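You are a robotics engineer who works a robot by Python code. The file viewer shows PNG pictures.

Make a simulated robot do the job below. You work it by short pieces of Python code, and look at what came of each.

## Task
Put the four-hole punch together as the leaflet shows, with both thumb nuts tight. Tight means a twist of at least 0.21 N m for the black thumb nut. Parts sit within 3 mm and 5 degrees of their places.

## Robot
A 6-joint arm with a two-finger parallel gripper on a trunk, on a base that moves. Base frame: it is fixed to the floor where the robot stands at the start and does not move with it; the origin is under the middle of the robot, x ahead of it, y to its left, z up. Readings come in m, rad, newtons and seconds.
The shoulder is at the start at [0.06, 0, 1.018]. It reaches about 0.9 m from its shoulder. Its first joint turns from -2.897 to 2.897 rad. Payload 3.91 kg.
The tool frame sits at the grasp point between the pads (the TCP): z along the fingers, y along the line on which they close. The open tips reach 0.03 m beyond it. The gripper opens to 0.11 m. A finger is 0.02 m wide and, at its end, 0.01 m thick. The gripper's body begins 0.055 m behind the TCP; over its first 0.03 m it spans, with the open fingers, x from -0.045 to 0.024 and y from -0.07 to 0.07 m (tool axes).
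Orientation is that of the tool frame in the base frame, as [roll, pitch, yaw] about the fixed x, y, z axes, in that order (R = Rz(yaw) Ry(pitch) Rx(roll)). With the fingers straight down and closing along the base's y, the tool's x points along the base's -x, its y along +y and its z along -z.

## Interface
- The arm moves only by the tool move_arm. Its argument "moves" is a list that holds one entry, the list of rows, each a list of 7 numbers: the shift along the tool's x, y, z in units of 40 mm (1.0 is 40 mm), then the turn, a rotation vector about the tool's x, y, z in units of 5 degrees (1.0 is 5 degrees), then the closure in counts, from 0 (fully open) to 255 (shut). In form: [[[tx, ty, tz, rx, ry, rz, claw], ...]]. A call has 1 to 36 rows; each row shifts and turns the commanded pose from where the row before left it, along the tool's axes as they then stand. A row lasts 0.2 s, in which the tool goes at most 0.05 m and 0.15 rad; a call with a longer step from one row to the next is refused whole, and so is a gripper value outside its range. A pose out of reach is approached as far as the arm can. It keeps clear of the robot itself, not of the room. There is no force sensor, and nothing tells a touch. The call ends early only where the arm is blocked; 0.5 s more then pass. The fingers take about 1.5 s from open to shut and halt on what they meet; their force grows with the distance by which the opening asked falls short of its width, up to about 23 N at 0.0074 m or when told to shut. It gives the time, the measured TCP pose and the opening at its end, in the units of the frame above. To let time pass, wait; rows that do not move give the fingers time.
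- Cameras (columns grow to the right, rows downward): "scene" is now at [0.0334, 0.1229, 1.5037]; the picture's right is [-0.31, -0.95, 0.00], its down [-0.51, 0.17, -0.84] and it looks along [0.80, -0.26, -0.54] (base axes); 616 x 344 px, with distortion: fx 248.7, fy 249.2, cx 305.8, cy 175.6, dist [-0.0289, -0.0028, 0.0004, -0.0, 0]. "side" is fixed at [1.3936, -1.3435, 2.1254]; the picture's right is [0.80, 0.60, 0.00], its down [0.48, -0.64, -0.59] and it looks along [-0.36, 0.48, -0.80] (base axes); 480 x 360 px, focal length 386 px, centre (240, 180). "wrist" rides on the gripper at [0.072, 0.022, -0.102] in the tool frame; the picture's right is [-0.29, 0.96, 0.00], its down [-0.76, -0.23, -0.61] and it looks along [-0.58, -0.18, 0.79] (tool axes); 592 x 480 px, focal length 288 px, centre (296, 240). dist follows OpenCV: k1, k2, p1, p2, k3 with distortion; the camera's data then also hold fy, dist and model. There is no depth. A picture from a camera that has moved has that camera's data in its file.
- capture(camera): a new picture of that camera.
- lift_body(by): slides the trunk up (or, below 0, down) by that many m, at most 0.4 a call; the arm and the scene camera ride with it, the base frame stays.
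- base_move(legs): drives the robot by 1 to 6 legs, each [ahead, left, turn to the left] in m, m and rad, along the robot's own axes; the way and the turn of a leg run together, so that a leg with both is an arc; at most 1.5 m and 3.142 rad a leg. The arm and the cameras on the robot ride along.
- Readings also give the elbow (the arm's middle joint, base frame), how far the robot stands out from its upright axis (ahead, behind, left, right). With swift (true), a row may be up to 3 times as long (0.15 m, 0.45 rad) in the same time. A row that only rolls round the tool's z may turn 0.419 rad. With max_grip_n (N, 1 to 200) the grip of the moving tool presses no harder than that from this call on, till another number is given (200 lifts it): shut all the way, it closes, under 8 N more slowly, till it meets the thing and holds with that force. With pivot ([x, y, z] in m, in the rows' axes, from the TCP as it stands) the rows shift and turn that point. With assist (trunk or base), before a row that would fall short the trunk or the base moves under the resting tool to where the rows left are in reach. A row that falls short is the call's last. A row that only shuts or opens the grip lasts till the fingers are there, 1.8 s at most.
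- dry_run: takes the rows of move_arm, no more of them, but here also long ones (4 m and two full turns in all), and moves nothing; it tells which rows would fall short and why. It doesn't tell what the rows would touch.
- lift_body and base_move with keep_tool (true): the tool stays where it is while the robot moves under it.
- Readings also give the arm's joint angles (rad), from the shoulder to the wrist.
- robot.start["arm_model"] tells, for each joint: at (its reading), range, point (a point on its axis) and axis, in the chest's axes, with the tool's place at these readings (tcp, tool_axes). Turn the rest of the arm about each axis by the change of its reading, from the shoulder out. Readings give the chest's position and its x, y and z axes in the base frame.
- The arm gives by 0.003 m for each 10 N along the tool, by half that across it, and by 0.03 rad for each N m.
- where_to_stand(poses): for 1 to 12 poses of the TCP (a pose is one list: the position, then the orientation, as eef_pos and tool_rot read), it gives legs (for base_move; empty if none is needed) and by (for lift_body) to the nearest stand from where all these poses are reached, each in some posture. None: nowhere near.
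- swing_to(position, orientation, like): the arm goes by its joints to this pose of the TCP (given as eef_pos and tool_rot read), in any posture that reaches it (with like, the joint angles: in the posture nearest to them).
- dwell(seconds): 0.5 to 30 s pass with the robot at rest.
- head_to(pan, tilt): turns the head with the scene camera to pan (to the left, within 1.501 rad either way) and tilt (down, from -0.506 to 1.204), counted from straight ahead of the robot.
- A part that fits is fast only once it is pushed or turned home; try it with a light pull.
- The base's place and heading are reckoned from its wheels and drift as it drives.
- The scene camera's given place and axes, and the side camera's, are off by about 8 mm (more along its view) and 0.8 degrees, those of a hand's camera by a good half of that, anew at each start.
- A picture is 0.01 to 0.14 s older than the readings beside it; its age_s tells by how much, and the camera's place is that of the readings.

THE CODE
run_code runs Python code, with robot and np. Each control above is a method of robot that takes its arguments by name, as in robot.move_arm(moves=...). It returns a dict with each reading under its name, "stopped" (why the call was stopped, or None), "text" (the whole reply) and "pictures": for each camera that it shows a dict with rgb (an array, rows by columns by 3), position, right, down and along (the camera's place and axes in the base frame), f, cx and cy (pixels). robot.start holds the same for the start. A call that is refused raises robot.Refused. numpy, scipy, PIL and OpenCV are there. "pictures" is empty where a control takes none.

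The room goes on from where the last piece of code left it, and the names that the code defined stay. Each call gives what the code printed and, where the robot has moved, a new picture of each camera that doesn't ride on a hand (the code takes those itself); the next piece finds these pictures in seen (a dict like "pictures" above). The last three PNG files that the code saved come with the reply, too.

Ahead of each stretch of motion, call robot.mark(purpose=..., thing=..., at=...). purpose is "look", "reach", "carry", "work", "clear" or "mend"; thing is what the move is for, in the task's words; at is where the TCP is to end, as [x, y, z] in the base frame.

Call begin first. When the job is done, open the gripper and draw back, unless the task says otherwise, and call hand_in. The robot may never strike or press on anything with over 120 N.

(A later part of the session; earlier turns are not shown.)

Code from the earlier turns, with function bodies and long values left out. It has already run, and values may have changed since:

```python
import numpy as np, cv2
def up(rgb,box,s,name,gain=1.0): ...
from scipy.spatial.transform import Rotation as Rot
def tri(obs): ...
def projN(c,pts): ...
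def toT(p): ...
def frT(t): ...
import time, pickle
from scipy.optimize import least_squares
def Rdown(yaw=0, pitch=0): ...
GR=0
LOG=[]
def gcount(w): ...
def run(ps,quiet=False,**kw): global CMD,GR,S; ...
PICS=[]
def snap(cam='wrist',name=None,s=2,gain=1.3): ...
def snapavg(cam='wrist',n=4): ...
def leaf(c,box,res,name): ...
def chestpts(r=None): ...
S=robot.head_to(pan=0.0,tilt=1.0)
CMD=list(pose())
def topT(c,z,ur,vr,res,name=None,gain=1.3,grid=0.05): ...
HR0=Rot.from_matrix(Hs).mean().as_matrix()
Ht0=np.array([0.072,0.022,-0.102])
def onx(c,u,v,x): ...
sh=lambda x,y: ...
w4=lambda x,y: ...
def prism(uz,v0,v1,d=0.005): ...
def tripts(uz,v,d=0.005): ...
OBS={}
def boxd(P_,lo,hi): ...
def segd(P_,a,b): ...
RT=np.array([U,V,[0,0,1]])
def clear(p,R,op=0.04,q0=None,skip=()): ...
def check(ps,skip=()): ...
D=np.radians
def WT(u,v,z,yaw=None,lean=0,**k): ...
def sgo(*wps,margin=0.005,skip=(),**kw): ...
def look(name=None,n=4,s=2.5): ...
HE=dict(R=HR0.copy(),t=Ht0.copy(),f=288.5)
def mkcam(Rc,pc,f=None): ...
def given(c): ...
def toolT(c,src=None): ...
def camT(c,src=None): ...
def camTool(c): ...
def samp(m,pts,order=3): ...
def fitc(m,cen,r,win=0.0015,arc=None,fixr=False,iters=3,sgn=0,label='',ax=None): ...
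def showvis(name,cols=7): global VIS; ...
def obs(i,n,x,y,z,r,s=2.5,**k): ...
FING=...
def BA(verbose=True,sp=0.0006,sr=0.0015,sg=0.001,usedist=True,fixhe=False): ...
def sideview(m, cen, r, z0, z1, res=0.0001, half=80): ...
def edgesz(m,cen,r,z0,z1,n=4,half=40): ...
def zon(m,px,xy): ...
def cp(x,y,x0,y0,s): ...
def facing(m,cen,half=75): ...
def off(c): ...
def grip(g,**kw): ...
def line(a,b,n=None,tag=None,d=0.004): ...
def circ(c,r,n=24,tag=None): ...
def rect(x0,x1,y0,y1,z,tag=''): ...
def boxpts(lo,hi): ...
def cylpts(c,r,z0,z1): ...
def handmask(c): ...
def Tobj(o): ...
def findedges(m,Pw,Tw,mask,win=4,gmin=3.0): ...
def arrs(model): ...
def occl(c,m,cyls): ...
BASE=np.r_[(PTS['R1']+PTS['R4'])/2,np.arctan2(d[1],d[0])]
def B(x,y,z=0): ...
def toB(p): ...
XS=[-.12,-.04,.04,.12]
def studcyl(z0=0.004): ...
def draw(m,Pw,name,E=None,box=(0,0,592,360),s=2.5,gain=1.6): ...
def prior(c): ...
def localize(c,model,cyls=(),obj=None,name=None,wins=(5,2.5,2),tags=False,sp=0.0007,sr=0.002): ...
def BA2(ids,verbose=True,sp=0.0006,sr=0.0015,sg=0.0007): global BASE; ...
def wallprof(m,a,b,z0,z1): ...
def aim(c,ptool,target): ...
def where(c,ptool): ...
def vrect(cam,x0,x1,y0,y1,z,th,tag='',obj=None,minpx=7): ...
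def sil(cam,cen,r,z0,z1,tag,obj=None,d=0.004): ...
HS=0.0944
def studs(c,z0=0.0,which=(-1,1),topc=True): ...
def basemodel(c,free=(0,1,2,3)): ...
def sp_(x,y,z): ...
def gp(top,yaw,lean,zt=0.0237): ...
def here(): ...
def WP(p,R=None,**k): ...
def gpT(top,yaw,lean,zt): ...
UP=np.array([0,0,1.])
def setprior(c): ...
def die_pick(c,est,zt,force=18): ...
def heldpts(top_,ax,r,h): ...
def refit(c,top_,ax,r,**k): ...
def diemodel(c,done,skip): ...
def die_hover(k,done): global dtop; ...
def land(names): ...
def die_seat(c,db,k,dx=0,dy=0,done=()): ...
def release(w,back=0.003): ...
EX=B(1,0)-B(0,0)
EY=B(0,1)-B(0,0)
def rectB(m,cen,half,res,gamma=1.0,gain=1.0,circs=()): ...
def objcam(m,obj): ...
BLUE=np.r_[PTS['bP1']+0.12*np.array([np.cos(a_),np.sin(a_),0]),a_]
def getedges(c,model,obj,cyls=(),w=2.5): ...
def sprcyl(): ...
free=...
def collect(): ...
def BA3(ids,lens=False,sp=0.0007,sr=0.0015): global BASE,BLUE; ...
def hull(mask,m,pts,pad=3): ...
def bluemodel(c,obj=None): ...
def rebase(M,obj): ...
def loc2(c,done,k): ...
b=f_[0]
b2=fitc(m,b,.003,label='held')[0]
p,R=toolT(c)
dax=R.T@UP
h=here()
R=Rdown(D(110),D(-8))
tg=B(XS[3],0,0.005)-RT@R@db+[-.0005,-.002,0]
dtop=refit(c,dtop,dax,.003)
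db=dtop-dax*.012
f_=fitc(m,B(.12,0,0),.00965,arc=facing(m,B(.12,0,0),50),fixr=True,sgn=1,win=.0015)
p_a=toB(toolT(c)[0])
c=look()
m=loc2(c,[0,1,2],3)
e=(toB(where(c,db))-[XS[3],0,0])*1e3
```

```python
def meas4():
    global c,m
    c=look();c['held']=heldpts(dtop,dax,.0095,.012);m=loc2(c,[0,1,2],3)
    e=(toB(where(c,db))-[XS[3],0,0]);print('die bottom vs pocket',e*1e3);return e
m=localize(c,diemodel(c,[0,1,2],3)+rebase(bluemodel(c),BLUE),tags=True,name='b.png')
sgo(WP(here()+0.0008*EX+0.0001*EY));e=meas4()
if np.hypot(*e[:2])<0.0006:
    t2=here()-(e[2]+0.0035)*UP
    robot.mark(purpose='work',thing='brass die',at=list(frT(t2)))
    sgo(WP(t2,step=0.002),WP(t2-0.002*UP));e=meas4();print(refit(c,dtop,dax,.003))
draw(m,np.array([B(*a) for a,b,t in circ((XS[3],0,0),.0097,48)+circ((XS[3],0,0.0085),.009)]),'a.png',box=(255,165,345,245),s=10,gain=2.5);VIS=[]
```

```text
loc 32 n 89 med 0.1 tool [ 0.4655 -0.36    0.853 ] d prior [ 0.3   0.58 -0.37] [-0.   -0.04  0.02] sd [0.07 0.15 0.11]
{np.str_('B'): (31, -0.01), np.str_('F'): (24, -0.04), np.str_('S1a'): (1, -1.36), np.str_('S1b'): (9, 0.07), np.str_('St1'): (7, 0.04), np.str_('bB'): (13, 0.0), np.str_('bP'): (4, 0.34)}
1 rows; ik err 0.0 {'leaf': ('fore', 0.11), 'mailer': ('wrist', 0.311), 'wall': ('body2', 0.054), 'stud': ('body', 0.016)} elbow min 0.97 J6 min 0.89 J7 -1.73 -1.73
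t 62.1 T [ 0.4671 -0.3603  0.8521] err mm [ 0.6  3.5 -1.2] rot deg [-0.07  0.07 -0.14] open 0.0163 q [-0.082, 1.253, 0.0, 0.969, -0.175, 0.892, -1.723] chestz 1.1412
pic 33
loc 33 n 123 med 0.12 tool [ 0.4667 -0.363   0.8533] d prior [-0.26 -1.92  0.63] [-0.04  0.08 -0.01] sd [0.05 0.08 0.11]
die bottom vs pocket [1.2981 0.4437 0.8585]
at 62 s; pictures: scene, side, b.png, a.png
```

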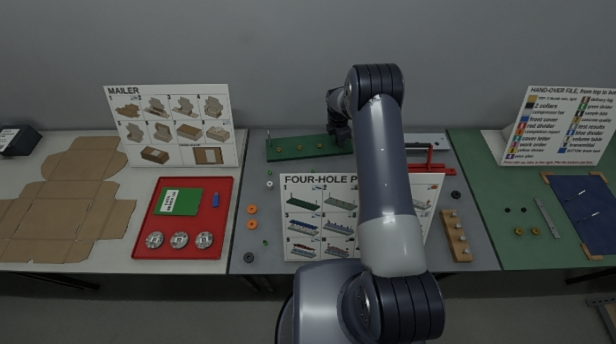

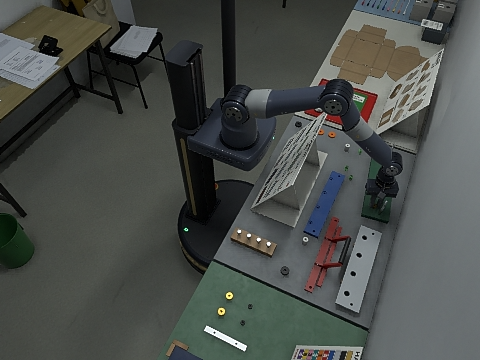

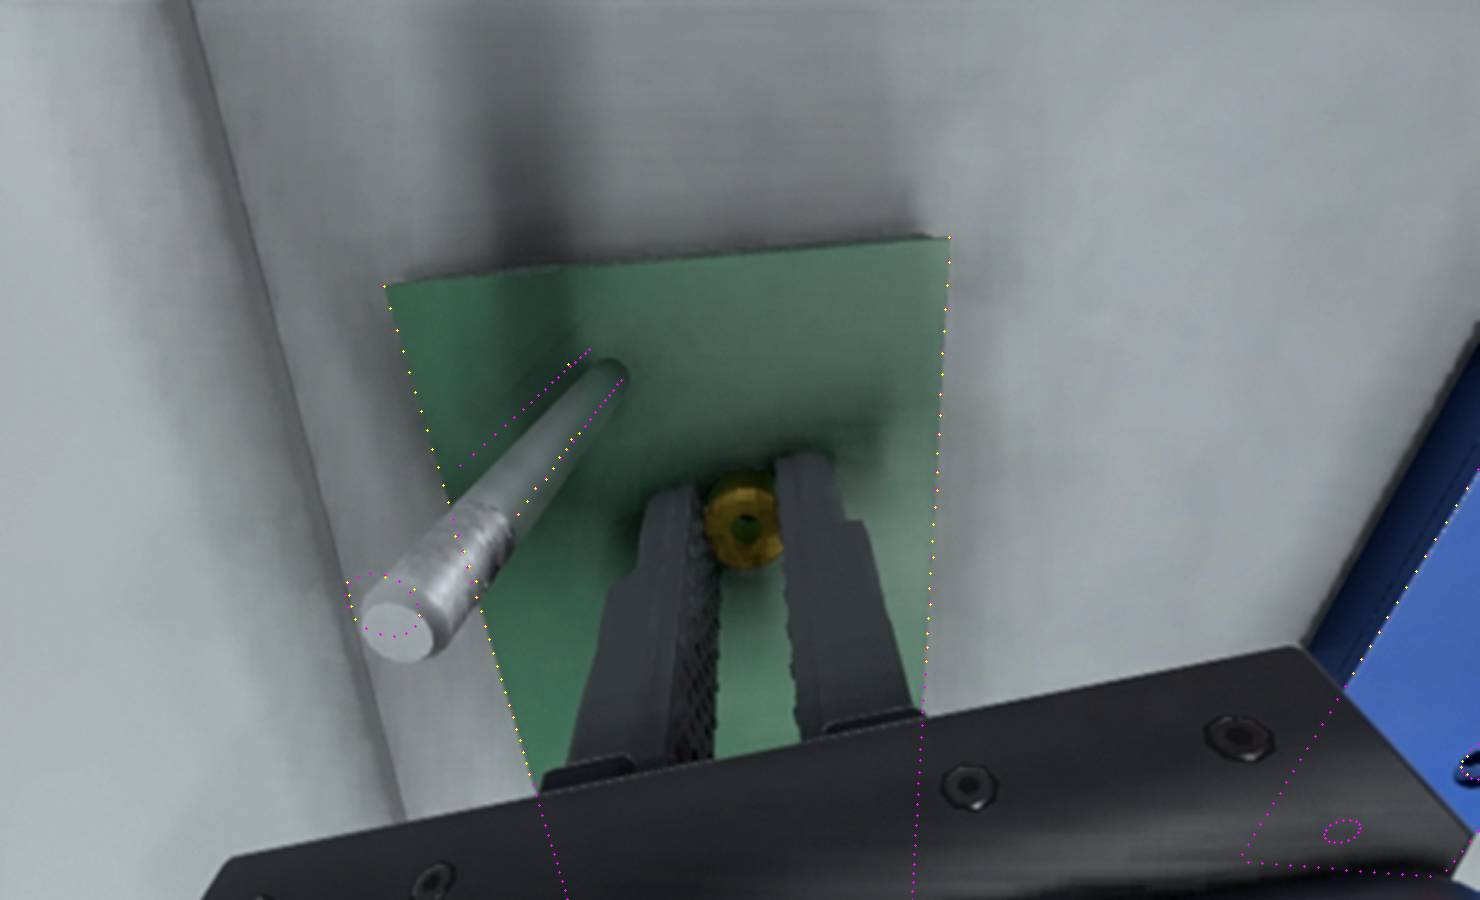

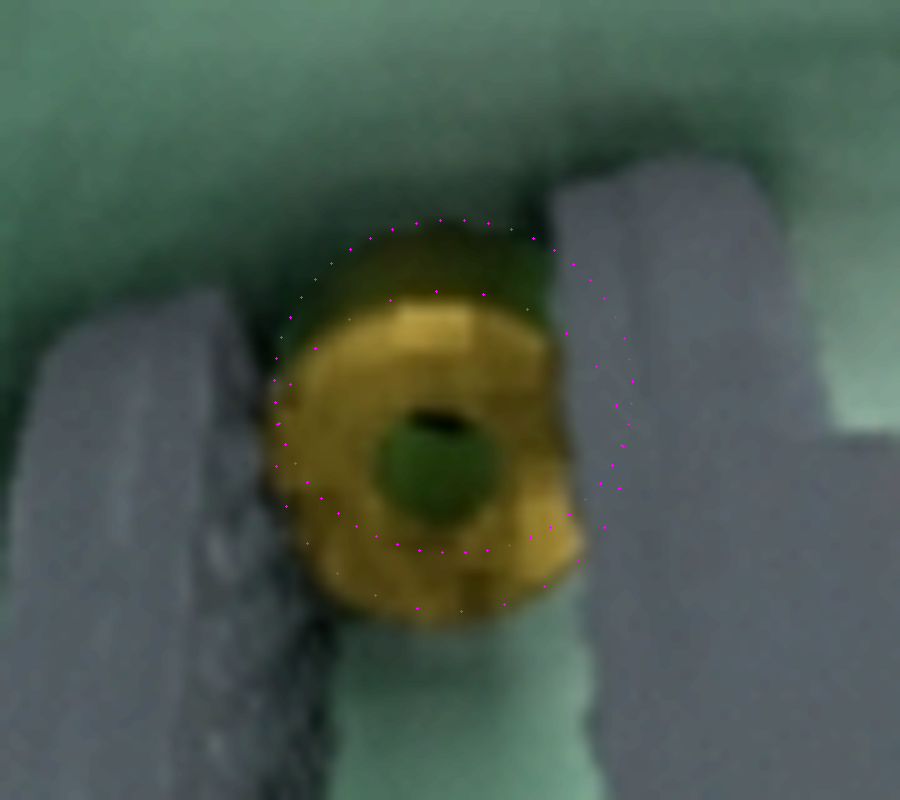

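```python
def gradimg(rgb):
    f=cv2.GaussianBlur(rgb.astype(np.float32),(0,0),0.9);return cv2.Sobel(f,cv2.CV_32F,1,0)/8,cv2.Sobel(f,cv2.CV_32F,0,1)/8
def coarse(c,Pw,Tw,cyls,p0,R0,rng=0.003,st=0.0005):
    gx,gy=gradimg(c['rgb']);c['ref']=(p0,R0);m=camT(c);mask=occl(c,m,cyls)
    u,v=projN(m,Pw);u2,v2=projN(m,Pw+Tw*1e-4);t=np.c_[u2-u,v2-v];t/=np.linalg.norm(t,axis=1)[:,None]+1e-12
    ok=(u>6)&(u<585)&(v>6)&(v<473);ok[ok]&=mask[v[ok].round().astype(int),u[ok].round().astype(int)]==0
    g=np.arange(-rng,rng+1e-9,st);Dl=np.array([[a,b,z] for a in g for b in g for z in np.arange(-.002,.0021,st)])
    u,v=projN(m,Pw[ok][None]-Dl[:,None]);u=u.astype(np.float32);v=v.astype(np.float32)
    G=np.linalg.norm(cv2.remap(gx,u,v,cv2.INTER_LINEAR)*(-t[ok,1])[None,:,None]+cv2.remap(gy,u,v,cv2.INTER_LINEAR)*t[ok,0][None,:,None],axis=2)
    sc_=(G/(np.maximum(G.max(0),6))).clip(0,1)**2;sc_=sc_.sum(1)-0.5*(np.linalg.norm(Dl,axis=1)/0.001)**2*0.5
    return Dl[sc_.argmax()]
def localize(c,model,cyls=(),obj=None,name=None,wins=(3.5,2.5,2),tags=False,sp=0.001,sr=0.002):
    Ro,to=Tobj(BASE if obj is None else obj);Pm,Tm,tg=arrs(model);Pw=Pm@Ro.T+to;Tw=Tm@Ro.T
    p0,R0=prior(c);x=np.zeros(6);x[:3]=coarse(c,Pw,Tw,cyls,p0,R0);c['ref']=(p0+x[:3],R0)
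    for w in wins:
        m=camT(c);ok,E,n=findedges(m,Pw,Tw,occl(c,m,cyls),w)
        def f(x):
            R=Rot.from_rotvec(x[3:]).as_matrix()@R0;u,v=projN(mkcam(R@HE['R'],p0+x[:3]+R@HE['t']),Pw[ok])
            e=((np.c_[u,v]-E[ok])*n[ok]).sum(1);sc_=0.2*w
            return np.r_[np.sign(e)*np.sqrt(np.log1p((e/sc_)**2))*sc_/0.6,x[:3]/sp,x[3:]/sr]
        s=least_squares(f,x,x_scale=1e-3);x=s.x;c['ref']=(p0+x[:3],Rot.from_rotvec(x[3:]).as_matrix()@R0)
    m=camT(c);u,v=projN(m,Pw[ok]);e=((np.c_[u,v]-E[ok])*n[ok]).sum(1)
    print('loc',c['id'],'n',ok.sum(),'med',np.median(np.abs(e)).round(2),'tool',c['ref'][0],'d prior',(x[:3]*1e3).round(2),np.degrees(x[3:]).round(2),'sd',(np.sqrt(np.diag(np.linalg.inv(s.jac.T@s.jac)))[:3]*1e3).round(2),'act-cmd',((c['ref'][0]-c['cmd'])*1e3).round(2) if 'cmd' in c else '')
    if tags:print({str(t):(int((tg[ok]==t).sum()),round(float(np.median(e[tg[ok]==t])),2)) for t in sorted(set(tg[ok]))})
    if name:draw(m,Pw,name,E[ok])
    return m
for c in PICS:
    if c['cam']=='wrist':
        for L in LOG:
            if np.allclose(L[3],c['tool'][0]):c['cmd']=toT(L[1])
def look(name=None,n=4,s=2.5):
    time.sleep(0.5);c=snapavg('wrist',n);c['cmd']=here();c['cmdR']=RT@CMD[1]
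    if name:up(c['rgb'],(0,0,592,360),s,name,1.3)
    return c
for i in(10,11,12,13,14):localize(PICS[i],basemodel(PICS[i],(1,2,3)))
for i in(17,18):loc2(PICS[i],[0],1)
for i in(19,20):loc2(PICS[i],[0,1],9)
for i in range(21,28):loc2(PICS[i],[0,1],2)
for i in(30,31,32,33):
    c=PICS[i];m=loc2(c,[0,1,2],3);print((toB(where(c,db))-[XS[3],0,0])*1e3)
```

```text
loc 10 n 116 med 0.16 tool [ 0.436  -0.127   0.8696] d prior [ 0.54 -0.97  0.98] [-0.01 -0.01  0.  ] sd [0.13 0.05 0.17] act-cmd [ 1.14 -0.04 -0.43]
loc 11 n 98 med 0.15 tool [ 0.4351 -0.1261  0.856 ] d prior [1.29 0.04 0.5 ] [ 0.01 -0.04 -0.01] sd [0.13 0.05 0.15] act-cmd [0.8  0.51 0.44]
loc 12 n 99 med 0.16 tool [ 0.435  -0.1267  0.8507] d prior [-0.36  0.41 -0.1 ] [ 0.   -0.07 -0.01] sd [0.13 0.05 0.14] act-cmd [0.5  0.55 2.91]
loc 13 n 94 med 0.12 tool [ 0.4352 -0.1266  0.8503] d prior [ 0.74  0.36 -0.26] [ 0.04 -0.05  0.  ] sd [0.13 0.05 0.14] act-cmd [0.63 0.65 6.08]
loc 14 n 96 med 0.15 tool [ 0.4363 -0.1265  0.8505] d prior [ 0.6   0.23 -0.2 ] [ 0.01 -0.06 -0.  ] sd [0.14 0.05 0.14] act-cmd [ 1.74  0.71 -1.41]
loc 17 n 152 med 0.09 tool [ 0.4443 -0.2006  0.8554] d prior [ 0.32  0.81 -0.05] [-0.09  0.03  0.02] sd [0.07 0.22 0.1 ] act-cmd [-0.76  1.02 -1.9 ]
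loc 18 n 137 med 0.1 tool [ 0.4467 -0.2006  0.8514] d prior [ 0.22  0.34 -1.61] [-0.06  0.03  0.01] sd [0.07 0.24 0.1 ] act-cmd [0.07 1.49 2.5 ]
loc 19 n 202 med 0.19 tool [ 0.5006 -0.4429  0.8618] d prior [-0.02  0.61  0.31] [0.   0.01 0.05] sd [0.07 0.05 0.1 ] act-cmd [ 0.84  1.09 -0.93]
loc 20 n 163 med 0.21 tool [ 0.5011 -0.4431  0.837 ] d prior [-0.02 -0.07 -0.27] [-0.04 -0.02 -0.07] sd [0.07 0.05 0.06] act-cmd [0.62 1.67 0.14]
loc 21 n 166 med 0.11 tool [ 0.4576 -0.2845  0.8591] d prior [ 0.96 -0.   -0.11] [ 0.04  0.04 -0.07] sd [0.07 0.2  0.14] act-cmd [ 1.04  1.74 -1.04]
loc 22 n 155 med 0.12 tool [ 0.4566 -0.284   0.8535] d prior [-0.6   0.38 -0.11] [-0.    0.08 -0.  ] sd [0.07 0.19 0.12] act-cmd [1.16 3.07 3.62]
loc 23 n 155 med 0.12 tool [ 0.4567 -0.2847  0.8516] d prior [ 0.74 -0.26  0.05] [-0.04  0.05  0.04] sd [0.06 0.18 0.11] act-cmd [ 1.29  2.36 -1.33]
loc 24 n 153 med 0.11 tool [ 0.4561 -0.2844  0.8521] d prior [0.65 0.04 0.43] [-0.03  0.03  0.02] sd [0.07 0.17 0.12] act-cmd [ 0.72  2.6  -0.8 ]
loc 25 n 154 med 0.11 tool [ 0.457  -0.2839  0.8521] d prior [ 0.05  0.38 -0.17] [-0.01  0.02  0.01] sd [0.07 0.18 0.12] act-cmd [ 1.71  1.84 -0.79]
loc 26 n 154 med 0.1 tool [ 0.4567 -0.2837  0.8514] d prior [ 1.42  0.   -0.05] [-0.03  0.01  0.02] sd [0.06 0.18 0.11] act-cmd [ 1.42  2.07 -1.54]
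loc 27 n 301 med 0.14 tool [ 0.3847 -0.2485  0.9253] d prior [ 0.15 -0.69  0.62] [-0.01 -0.01  0.01] sd [0.14 0.12 0.07] act-cmd [-0.35  1.5   0.3 ]
loc 30 n 128 med 0.1 tool [ 0.4657 -0.3627  0.8581] d prior [ 0.41 -0.76  0.53] [-0.    0.07  0.09] sd [0.05 0.07 0.1 ] act-cmd [0.09 0.94 0.63]
[ 0.948  -0.5097  5.6334]
loc 31 n 120 med 0.08 tool [ 0.4659 -0.3629  0.8529] d prior [ 0.74 -2.37 -0.24] [-0.04  0.09  0.11] sd [0.05 0.08 0.1 ] act-cmd [-0.15 -0.32  0.11]
[ 1.2178 -0.4522  0.4887]
loc 32 n 120 med 0.1 tool [ 0.466  -0.3629  0.8531] d prior [ 0.78 -2.29 -0.21] [-0.05  0.06  0.12] sd [0.05 0.08 0.1 ] act-cmd [-0.26  0.21 -0.21]
[ 1.1842 -0.2679  0.6653]
loc 33 n 122 med 0.11 tool [ 0.4667 -0.363   0.8533] d prior [-0.27 -1.95  0.65] [-0.05  0.07 -0.02] sd [0.05 0.08 0.1 ] act-cmd [0.23 0.86 0.01]
[1.3259 0.4353 0.8779]
at 62 s; pictures: none, as the robot has not moved
```

```python
sgo(WP(here()-0.0024*EX-0.0003*EY));e=meas4()
if np.hypot(*e[:2])<0.00065:
    t2=here()-(e[2]+0.0035)*UP
    robot.mark(purpose='work',thing='brass die',at=list(frT(t2)))
    sgo(WP(t2,step=0.002),WP(t2-0.002*UP));e=meas4();print(refit(c,dtop,dax,.003))
draw(m,np.array([B(*a) for a,b,t in circ((XS[3],0,0),.0097,48)+circ((XS[3],0,0.0085),.009)]),'a.png',box=(255,165,345,245),s=10,gain=2.5);VIS=[]
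```

```text
1 rows; ik err 0.0 {'leaf': ('fore', 0.11), 'mailer': ('wrist', 0.308), 'wall': ('body2', 0.055), 'stud': ('body', 0.018)} elbow min 0.98 J6 min 0.89 J7 -1.73 -1.73
t 62.6 T [ 0.4671 -0.3603  0.8529] err mm [ 1.3  1.2 -0.4] rot deg [-0.22  0.1  -0.33] open 0.0163 q [-0.086, 1.253, 0.0, 0.969, -0.178, 0.892, -1.717] chestz 1.1412
pic 34
loc 34 n 122 med 0.07 tool [ 0.4665 -0.3621  0.8536] d prior [-0.54 -1.6   0.46] [-0.03  0.03  0.08] sd [0.05 0.08 0.1 ] act-cmd [ 0.67 -0.54  0.25]
die bottom vs pocket [0.467  0.3825 1.1292]
4 rows; ik err 0.0 {'leaf': ('fore', 0.106), 'mailer': ('wrist', 0.308), 'wall': ('body2', 0.055), 'stud': ('body', 0.018)} elbow min 0.97 J6 min 0.88 J7 -1.73 -1.73
t 63.6 T [ 0.4659 -0.3608  0.8518] err mm [0.1 0.7 5.1] rot deg [-0.16  0.01 -0.31] open 0.0163 q [-0.084, 1.258, 0.0, 0.965, -0.178, 0.888, -1.717] chestz 1.1431
pic 35
loc 35 n 120 med 0.09 tool [ 0.4663 -0.3625  0.8515] d prior [ 0.62 -1.63 -0.23] [-0.04  0.05  0.06] sd [0.05 0.08 0.1 ] act-cmd [ 0.46 -0.98  4.84]
die bottom vs pocket [ 0.8588  0.1589 -0.9086]
[-0.0001 -0.0001  0.0232]
at 64 s; pictures: scene, side, a.png
```

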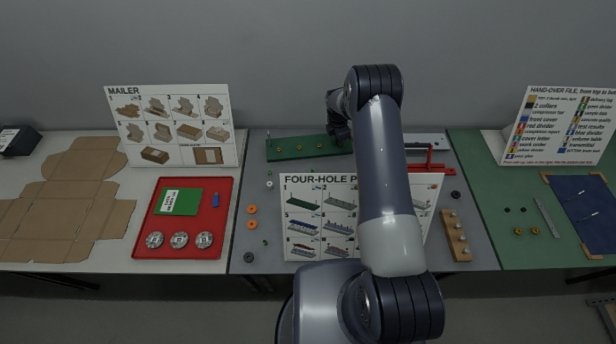

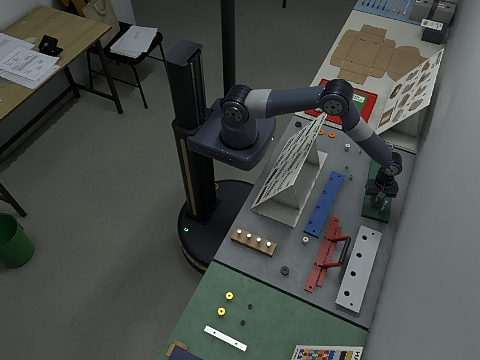

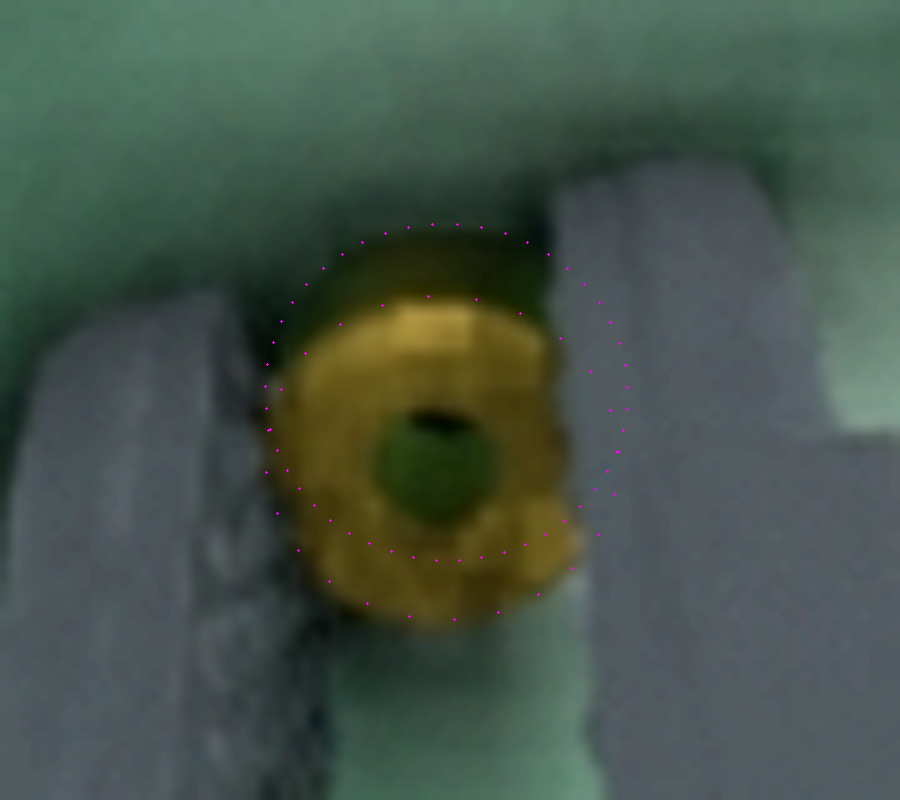

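```python
sgo(WP(here()+0.002*UP-0.0007*EX),WP(here()+0.002*UP-0.0014*EX));e=meas4();print(refit(c,dtop,dax,.003))
draw(m,np.array([B(*a) for a,b,t in circ((XS[3],0,0),.0097,48)+circ((XS[3],0,0.0085),.009)]),'a.png',box=(255,165,345,245),s=10,gain=2.5);VIS=[]
```

```text
2 rows; ik err 0.0 {'leaf': ('fore', 0.107), 'mailer': ('wrist', 0.307), 'wall': ('body2', 0.055), 'stud': ('body', 0.019)} elbow min 0.96 J6 min 0.88 J7 -1.72 -1.72
t 64.1 T [ 0.4661 -0.3604  0.8518] err mm [ 0.4 -0.3  3.1] rot deg [-0.16  0.01 -0.31] open 0.0163 q [-0.086, 1.258, 0.0, 0.967, -0.18, 0.888, -1.716] chestz 1.1429
pic 36
loc 36 n 116 med 0.08 tool [ 0.4665 -0.3622  0.8516] d prior [ 0.58 -1.68 -0.2 ] [-0.06  0.02  0.03] sd [0.05 0.08 0.1 ] act-cmd [ 0.78 -2.05  2.89]
die bottom vs pocket [ 0.5911  0.3458 -0.8557]
[-0.     -0.0001  0.0232]
at 64 s; pictures: scene, side, a.png
```

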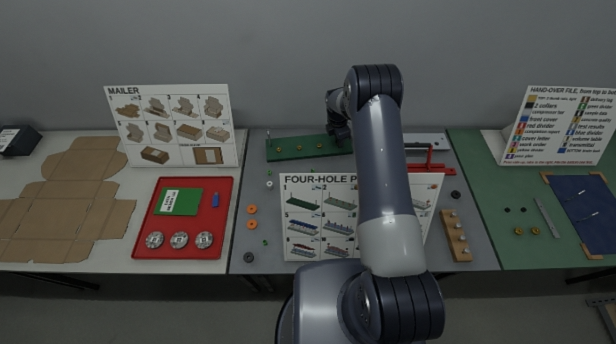

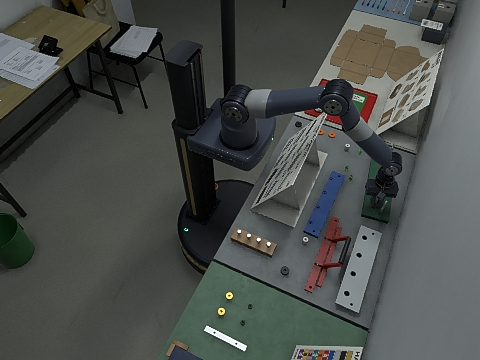

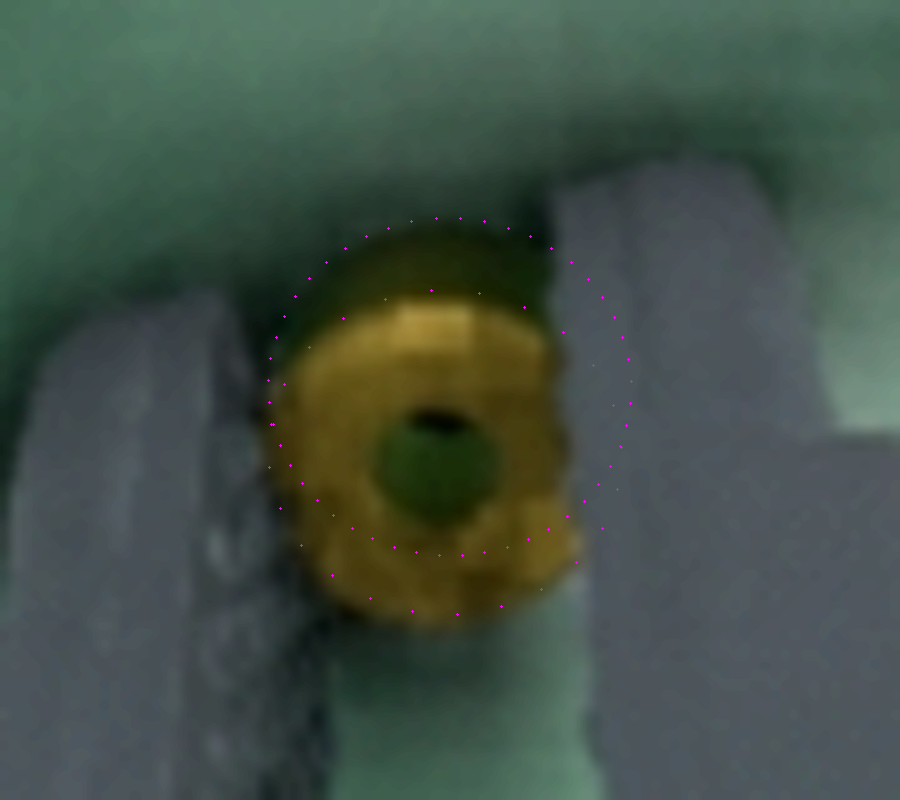

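```python
h=here()
sgo(WP(h+0.0024*UP-0.0003*EY),WP(h+0.0028*UP-0.0005*EY),WP(h+0.0005*UP-0.0005*EY,step=0.0012));e=meas4();print(refit(c,dtop,dax,.003))
draw(m,np.array([B(*a) for a,b,t in circ((XS[3],0,0),.0097,48)+circ((XS[3],0,0.0085),.009)]),'a.png',box=(255,165,345,245),s=10,gain=2.5);VIS=[]
```

```text
4 rows; ik err 0.0 {'leaf': ('fore', 0.107), 'mailer': ('wrist', 0.307), 'wall': ('body2', 0.055), 'stud': ('body', 0.02)} elbow min 0.97 J6 min 0.88 J7 -1.72 -1.72
t 65.0 T [ 0.4658 -0.3607  0.8497] err mm [ 0.7 -0.5  0.5] rot deg [-0.16  0.01 -0.31] open 0.0163 q [-0.086, 1.258, 0.0, 0.965, -0.18, 0.89, -1.716] chestz 1.143
pic 37
loc 37 n 120 med 0.07 tool [ 0.4667 -0.3613  0.8516] d prior [ 0.39 -0.43  1.41] [-0.08  0.06  0.07] sd [0.05 0.08 0.1 ] act-cmd [ 1.47 -1.06  2.42]
die bottom vs pocket [-0.296   0.6333 -0.8239]
[-0.     -0.0001  0.0232]
at 65 s; pictures: scene, side, a.png
```

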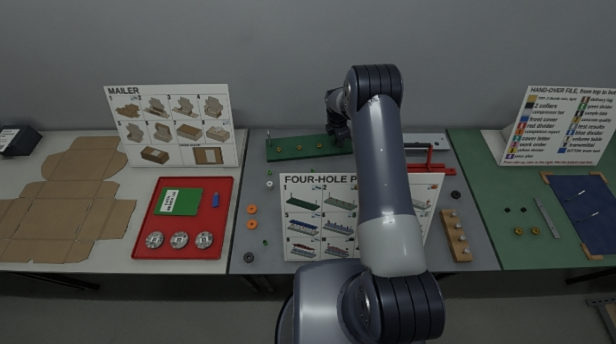

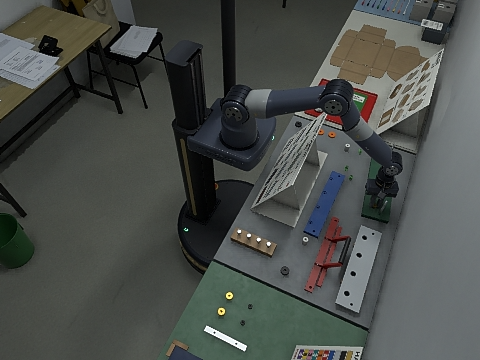

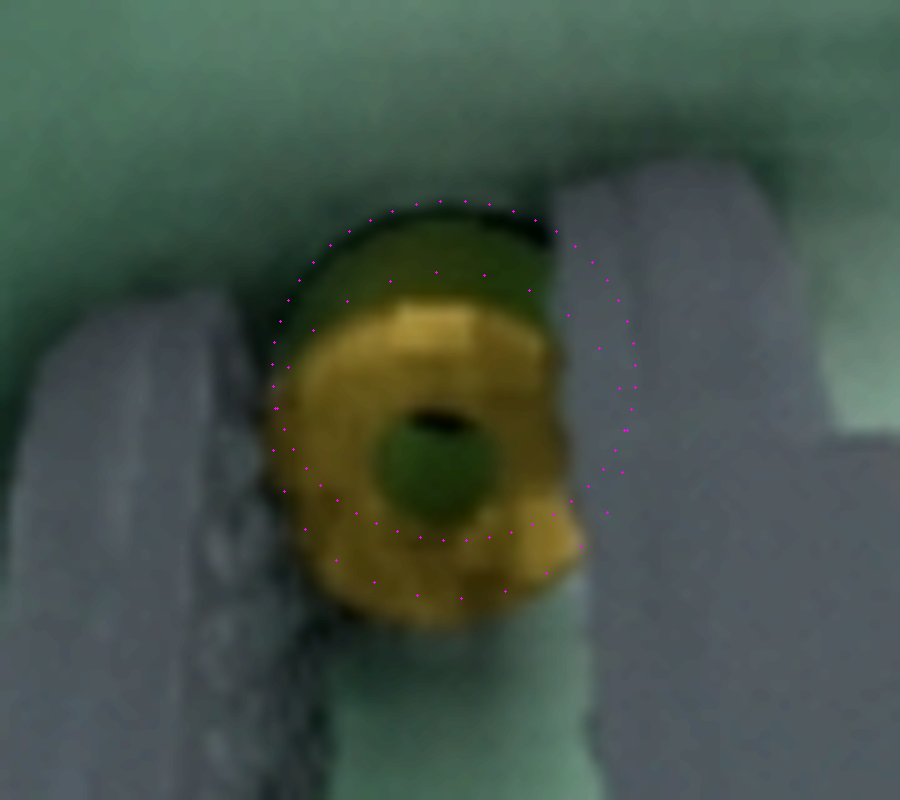

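```python
h=here()
sgo(WP(h+0.0010*UP-0.0008*EY),WP(h+0.0010*UP-0.0014*EY),WP(h-0.001*UP-0.0014*EY,step=0.0012));e=meas4();print(refit(c,dtop,dax,.003))
draw(m,np.array([B(*a) for a,b,t in circ((XS[3],0,0),.0097,48)+circ((XS[3],0,0.0085),.009)]),'a.png',box=(255,165,345,245),s=10,gain=2.5);VIS=[]
```

```text
4 rows; ik err 0.0 {'leaf': ('fore', 0.107), 'mailer': ('wrist', 0.307), 'wall': ('body2', 0.056), 'stud': ('body', 0.02)} elbow min 0.97 J6 min 0.88 J7 -1.72 -1.72
t 66.0 T [ 0.4653 -0.3607  0.8497] err mm [ 1.5 -0.3  1.5] rot deg [-0.2  -0.16 -0.3 ] open 0.0163 q [-0.087, 1.255, 0.0, 0.972, -0.182, 0.883, -1.712] chestz 1.1412
pic 38
loc 38 n 114 med 0.08 tool [ 0.4662 -0.3613  0.8516] d prior [ 0.42 -1.36  1.09] [-0.07  0.06  0.  ] sd [0.05 0.08 0.1 ] act-cmd [ 2.38 -0.87  3.35]
die bottom vs pocket [-0.3058  0.2601 -0.8865]
[-0.     -0.0001  0.0232]
at 66 s; pictures: scene, side, a.png
```

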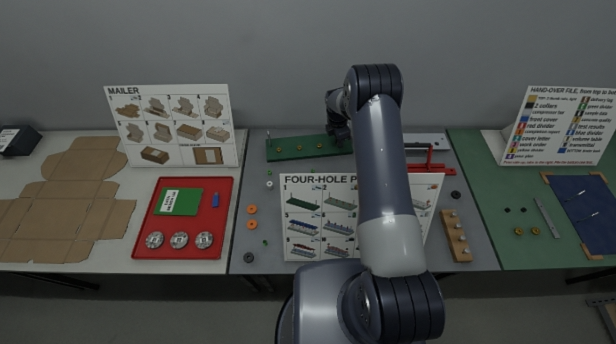

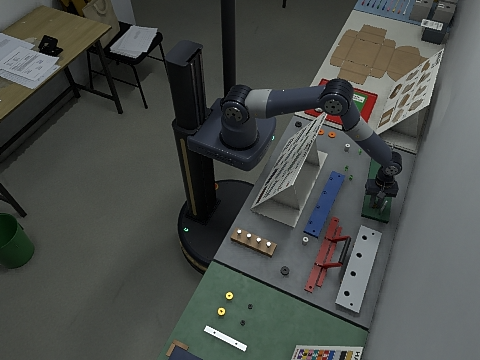

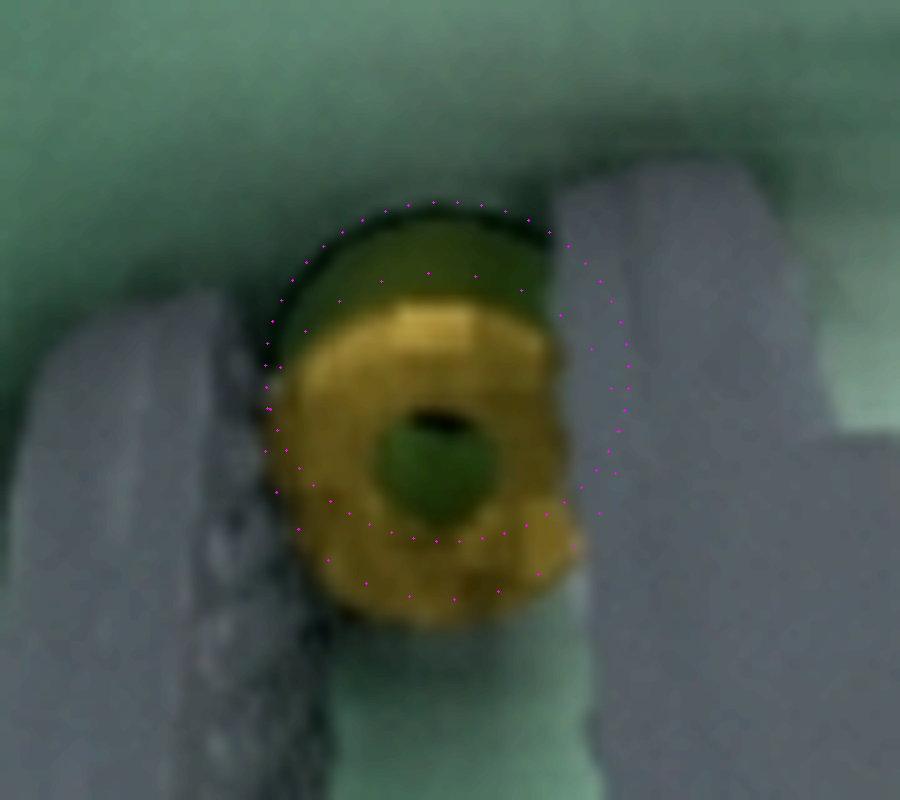

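```python
robot.mark(purpose='clear',thing='brass die',at=list(frT(here()+0.003*UP)))
h=here()+0.003*UP+0.001*EY;run([(frT(h),CMD[1],GR),(frT(h),CMD[1],gcount(0.032))])
c=look();m=loc2(c,[0,1,2],3)
f_=fitc(m,B(.12,0,.0085),.0088,win=.003);print('die4',(toB(f_[0])-[.12,0,0])*1e3,f_[1:]);VIS=[]
draw(m,np.array([B(*a) for a,b,t in circ((XS[3],0,0),.0097,48)+circ((XS[3],0,0.0085),.009)]),'a.png',box=(255,165,345,245),s=10,gain=2.5)
```

```text
t 66.8 T [ 0.4672 -0.3585  0.851 ] err mm [ 2.4  1.7 -0.2] rot deg [-0.3  -0.22 -0.3 ] open 0.0317 q [-0.087, 1.253, 0.0, 0.976, -0.182, 0.88, -1.71] chestz 1.141
pic 39
loc 39 n 97 med 0.06 tool [ 0.4661 -0.3604  0.8517] d prior [-0.36 -1.24  0.47] [-0.02 -0.03 -0.  ] sd [0.06 0.09 0.11] act-cmd [ 1.3  -0.1   0.46]
die4 [-0.6736  0.6478  8.5   ] (np.float64(0.008949776910882215), array([297.5449, 208.2097]), 0.06465725318317972)
at 67 s; pictures: scene, side, a.png
```

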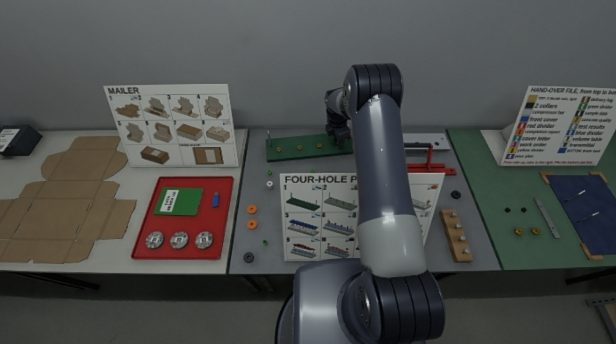

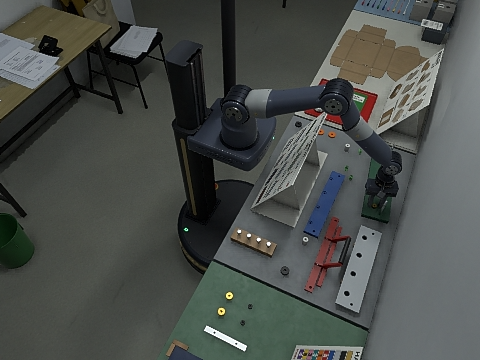

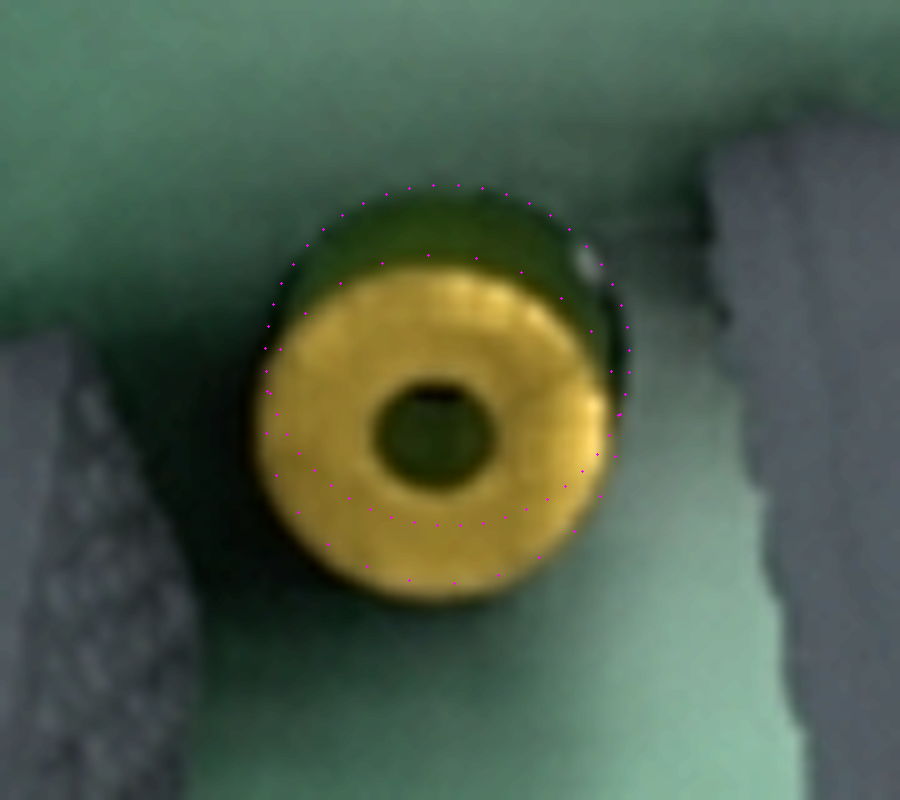

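```python
free.update({13:(1,2,3),26:(3,),27:(3,),30:(),33:(),35:(),39:()})
CONT={13:0.0,18:0.01,35:-0.01}
def BA3(ids,sp=0.0008,sr=0.0015):
    global BASE,BLUE
    tags=sorted({(o,t) for i in ids for o in PICS[i]['E'] for t in PICS[i]['E'][o][3]})
    grp=lambda t:'R' if t[0]=='R' and len(t)==2 and t[1].isdigit() else ('St' if t[:2]=='St' else ('S' if t[0]=='S' else t))
    gs=sorted({grp(t) for o,t in tags});G0=18;N0=G0+len(gs)
    pr={i:prior(PICS[i]) for i in ids};B0,L0=BASE.copy(),BLUE.copy();FP=np.array([a for a,b in FING]);FX=np.array([b for a,b in FING])
    gi={(i,o):np.array([gs.index(grp(t)) for t in PICS[i]['E'][o][3]],int) for i in ids for o in PICS[i]['E']}
    def cam_(x,R,p):
        Rh=Rot.from_rotvec(x[:3]).as_matrix()@HR0;return mkcam(R@Rh,p+R@(Ht0+x[3:6]),288.5+x[6]*1e3)
    def f(x,det=False):
        res=[];dd={};ob={'base':B0+x[9:13],'blue':L0+x[13:17]}
        for k,i in enumerate(ids):
            dp=x[N0+6*k:N0+6*k+6];R=Rot.from_rotvec(dp[3:]).as_matrix()@pr[i][1];p=pr[i][0]+dp[:3];m=cam_(x,R,p);res+=[dp[:3]/sp,dp[3:]/sr];dd[i]=[]
            if i in CONT:res.append([((p+R@[CONT[i],0,0.03+x[7]])[2]-ob['base'][2])/0.0003])
            for o,(Pm,E,n,tg,Tm) in PICS[i]['E'].items():
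                if len(Pm)==0:continue
                Ro,to=Tobj(ob[o]);nout=np.c_[Tm[:,1],-Tm[:,0],0*Tm[:,0]]
                e=((np.array(projN(m,(Pm+nout*x[G0+gi[i,o]][:,None])@Ro.T+to)).T-E)*n).sum(1);res.append(np.sign(e)*np.sqrt(np.log1p((e/.4)**2))*.4/.6);dd[i].append((o,len(e),float(np.median(np.abs(e)).round(2))))
        F=FP*[1+x[8]*100,1,1]+[0,0,x[7]];F[:,1]+=np.sign(F[:,1])*x[17]
        e=np.array(projN(cam_(x,np.eye(3),np.zeros(3)),F)).T-FX;dd['f']=e
        res+=[e.ravel()/0.4,x[:3]/0.006,x[3:6]/0.003,[x[6]*1e3/0.3,x[7]/0.0005,x[8]/0.0004,x[17]/0.002],x[G0:N0]/0.001]
        return dd if det else np.concatenate(res)
    x0=np.zeros(N0+6*len(ids));x0[:3]=Rot.from_matrix(HE['R']@HR0.T).as_rotvec();x0[3:6]=HE['t']-Ht0
    for k,i in enumerate(ids):p,R=toolT(PICS[i]);x0[N0+6*k:N0+6*k+6]=np.r_[p-pr[i][0],Rot.from_matrix(R@pr[i][1].T).as_rotvec()]
    s=least_squares(f,x0,x_scale=1e-3,max_nfev=30);x=s.x;sd_=np.sqrt(np.diag(np.linalg.inv(s.jac.T@s.jac)))
    print('cost',round(s.cost,1),'rot',np.degrees(x[:3]),'t',Ht0+x[3:6],sd_[3:6]*1e3,'f',288.5+x[6]*1e3,'tip,halfw,gap',x[[7,8,17]]*1e3)
    print({str(g):round(float(x[G0+k]*1e3),2) for k,g in enumerate(gs)});print(B0+x[9:13],L0+x[13:17])
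    HE.update(R=Rot.from_rotvec(x[:3]).as_matrix()@HR0,t=Ht0+x[3:6],f=288.5+x[6]*1e3);BASE=B0+x[9:13];BLUE=L0+x[13:17];dd=f(x,True);print(dd['f'].round(1).ravel())
    for k,i in enumerate(ids):
        dp=x[N0+6*k:N0+6*k+6];PICS[i]['ref']=(pr[i][0]+dp[:3],Rot.from_rotvec(dp[3:]).as_matrix()@pr[i][1]);print(i,(dp[:3]*1e3).round(2),np.degrees(dp[3:]).round(2),'act-cmd',((PICS[i]['ref'][0]-PICS[i].get('cmd',0))*1e3).round(1),dd[i])
Bold=BASE.copy();collect();BA3(sorted(free));dz=BASE[2]-Bold[2];print(BASE-Bold)
```

```text
cost 229.0 rot [ 0.0399 -0.2668 -0.0925] t [ 0.0758  0.0212 -0.1025] [0.1571 0.1499 0.5203] f 288.4098821351589 tip,halfw,gap [-0.1184 -0.3082  1.1465]
{'B': 0.01, 'F': 0.15, 'Fb': -0.13, 'L': 0.03, 'Lb': -0.18, 'R': 0.05, 'S': -0.0, 'St': -0.01, 'bB': -0.03, 'bF': 0.06, 'bH': 0.06, 'bL': -0.01, 'bP': 0.02, 'bR': -0.46}
[ 0.4512 -0.2448  0.8201 -1.4372] [ 0.2671 -0.4237  0.8161 -1.5909]
[ 0.2 -0.2  0.3 -0.  -0.1  0.1 -0.2 -0.8 -0.2 -0.1 -0.1  0.3  0.2 -0.5]
4 [ 0.25  0.64 -0.54] [ 0.01 -0.01  0.  ] act-cmd [ 270.8 -297.6 1159.5] [('base', 223, 0.12), ('blue', 236, 0.11)]
6 [-0.06 -0.12  0.01] [ 0.03 -0.04 -0.08] act-cmd [2.3 0.1 1.3] [('base', 296, 0.08), ('blue', 120, 0.16)]
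7 [-1.07 -0.39  0.04] [-0.02 -0.01 -0.03] act-cmd [-0.1  0.5  0.3] [('base', 118, 0.06)]
10 [-0.41 -0.89  0.92] [0.   0.04 0.  ] act-cmd [ 0.2  0.  -0.5] [('base', 108, 0.16)]
11 [0.34 0.14 0.44] [ 0.03  0.01 -0.01] act-cmd [-0.1  0.6  0.4] [('base', 98, 0.17)]
12 [-1.29  0.5  -0.14] [ 0.01 -0.01 -0.01] act-cmd [-0.4  0.6  2.9] [('base', 98, 0.16)]
13 [-0.24  0.44 -0.38] [ 0.04 -0.01  0.  ] act-cmd [-0.3  0.7  6. ] [('base', 94, 0.13)]
17 [ 0.02 -0.01  0.34] [-0.07  0.01  0.02] act-cmd [-1.1  0.2 -1.5] [('base', 76, 0.08), ('blue', 76, 0.11)]
18 [-0.07 -0.42 -1.25] [-0.05  0.02  0.01] act-cmd [-0.2  0.7  2.9] [('base', 72, 0.07), ('blue', 64, 0.14)]
19 [-0.41  0.05  0.15] [0.01 0.03 0.04] act-cmd [ 0.5  0.5 -1.1] [('base', 129, 0.21), ('blue', 71, 0.1)]
20 [-0.42 -0.61 -0.46] [-0.03  0.01 -0.06] act-cmd [ 0.2  1.1 -0. ] [('base', 121, 0.22), ('blue', 39, 0.08)]
21 [ 0.59 -0.23 -0.11] [ 0.02  0.01 -0.04] act-cmd [ 0.7  1.5 -1. ] [('base', 63, 0.2), ('blue', 99, 0.08)]
23 [ 0.38 -0.6   0.07] [-0.03  0.01  0.03] act-cmd [ 0.9  2.  -1.3] [('base', 61, 0.12), ('blue', 90, 0.09)]
26 [ 1.07 -0.33 -0.03] [-0.01 -0.03  0.02] act-cmd [ 1.1  1.7 -1.5] [('base', 59, 0.13), ('blue', 91, 0.08)]
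27 [ 1.16 -0.55  0.4 ] [ 0.   -0.04 -0.01] act-cmd [0.7 1.6 0.1] [('base', 133, 0.04), ('blue', 164, 0.12)]
30 [0.35 1.23 0.32] [-0.02  0.04  0.05] act-cmd [0.  2.9 0.4] [('base', 100, 0.12), ('blue', 25, 0.05)]
33 [-0.33  0.05  0.44] [-0.04  0.04 -0.04] act-cmd [ 0.2  2.9 -0.2] [('base', 97, 0.1), ('blue', 19, 0.04)]
35 [ 0.56  0.36 -0.46] [-0.05  0.02  0.03] act-cmd [0.4 1.  4.6] [('base', 100, 0.09), ('blue', 16, 0.05)]
39 [-0.41  0.74  0.24] [-0.03 -0.06 -0.01] act-cmd [1.3 1.9 0.2] [('base', 84, 0.08), ('blue', 12, 0.07)]
[ 0.0001  0.001   0.0027 -0.0008]
at 67 s; pictures: none, as the robot has not moved
```

```python
ZT=BASE[2]-0.018;ZD=ZT+0.012
EX=B(1,0)-B(0,0);EY=B(0,1)-B(0,0)
def setstuds():OBS['stud']=np.array([B(s*.15+dx,.025+dy,z) for s in(-1,1) for z in np.arange(0,HS+.001,.003) for dx,dy in[(.004,0),(-.004,0),(0,.004),(0,-.004)]])
setstuds()
m4,m6,m19,m27=[camT(PICS[i]) for i in(4,6,19,27)]
def o_(m,x,y,s=2.5):return (m,*cp(x,y,0,0,s))
for n,ob in dict(gP1=[o_(m4,539,594),o_(m19,726,733)],gH1=[o_(m4,588,609),o_(m19,781,640)],gP3=[o_(m4,360,641),o_(m6,151,772)],gP4=[o_(m4,276,664),o_(m6,67,810)],gH2=[o_(m4,266,693),o_(m6,76,843)],rH1=[o_(m4,502,434),o_(m6,207,468),o_(m19,321,716),o_(m27,265,706)],piv=[o_(m4,378,468),o_(m6,60,543),o_(m27,152,804)],armtop=[o_(m4,400,610),o_(m6,103,742)]).items():print(n,*tri(ob))
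up(PICS[4]['rgb'],(30,150,270,300),6,'a.png',1.8);up(PICS[6]['rgb'],(0,160,180,360),6,'b.png',1.8)
cs=snapavg('side',8);up(cs['rgb'],(290,200,400,320),10,'c.png',1.5)
```

```text
gP1 [ 0.472  -0.5185  0.8228] [np.float64(7.816014149295061e-05), np.float64(7.816014149276195e-05)]
gH1 [ 0.4964 -0.4886  0.8228] [np.float64(0.0001535710238571752), np.float64(0.0001535710238571761)]
gP3 [ 0.4731 -0.6767  0.8243] [np.float64(0.0003922901606571601), np.float64(0.00039229016065717647)]
gP4 [ 0.4745 -0.7575  0.8243] [np.float64(0.00021070853613222785), np.float64(0.00021070853613247895)]
gH2 [ 0.5011 -0.7893  0.823 ] [np.float64(4.8893085669652126e-06), np.float64(4.889308567078102e-06)]
rH1 [ 0.35   -0.4884  0.8103] [np.float64(0.00018690544693379587), np.float64(7.242059046241059e-05), np.float64(0.0001235991322051713), np.float64(0.00029680357440779384)]
piv [ 0.3454 -0.5784  0.8162] [np.float64(0.000338184962296422), np.float64(9.601461471760803e-05), np.float64(0.00038740752464630506)]
armtop [ 0.4186 -0.5806  0.8824] [np.float64(0.0008679012600275123), np.float64(0.0008679012600274667)]
pic 40
at 67 s; pictures: a.png, b.png, c.png
```

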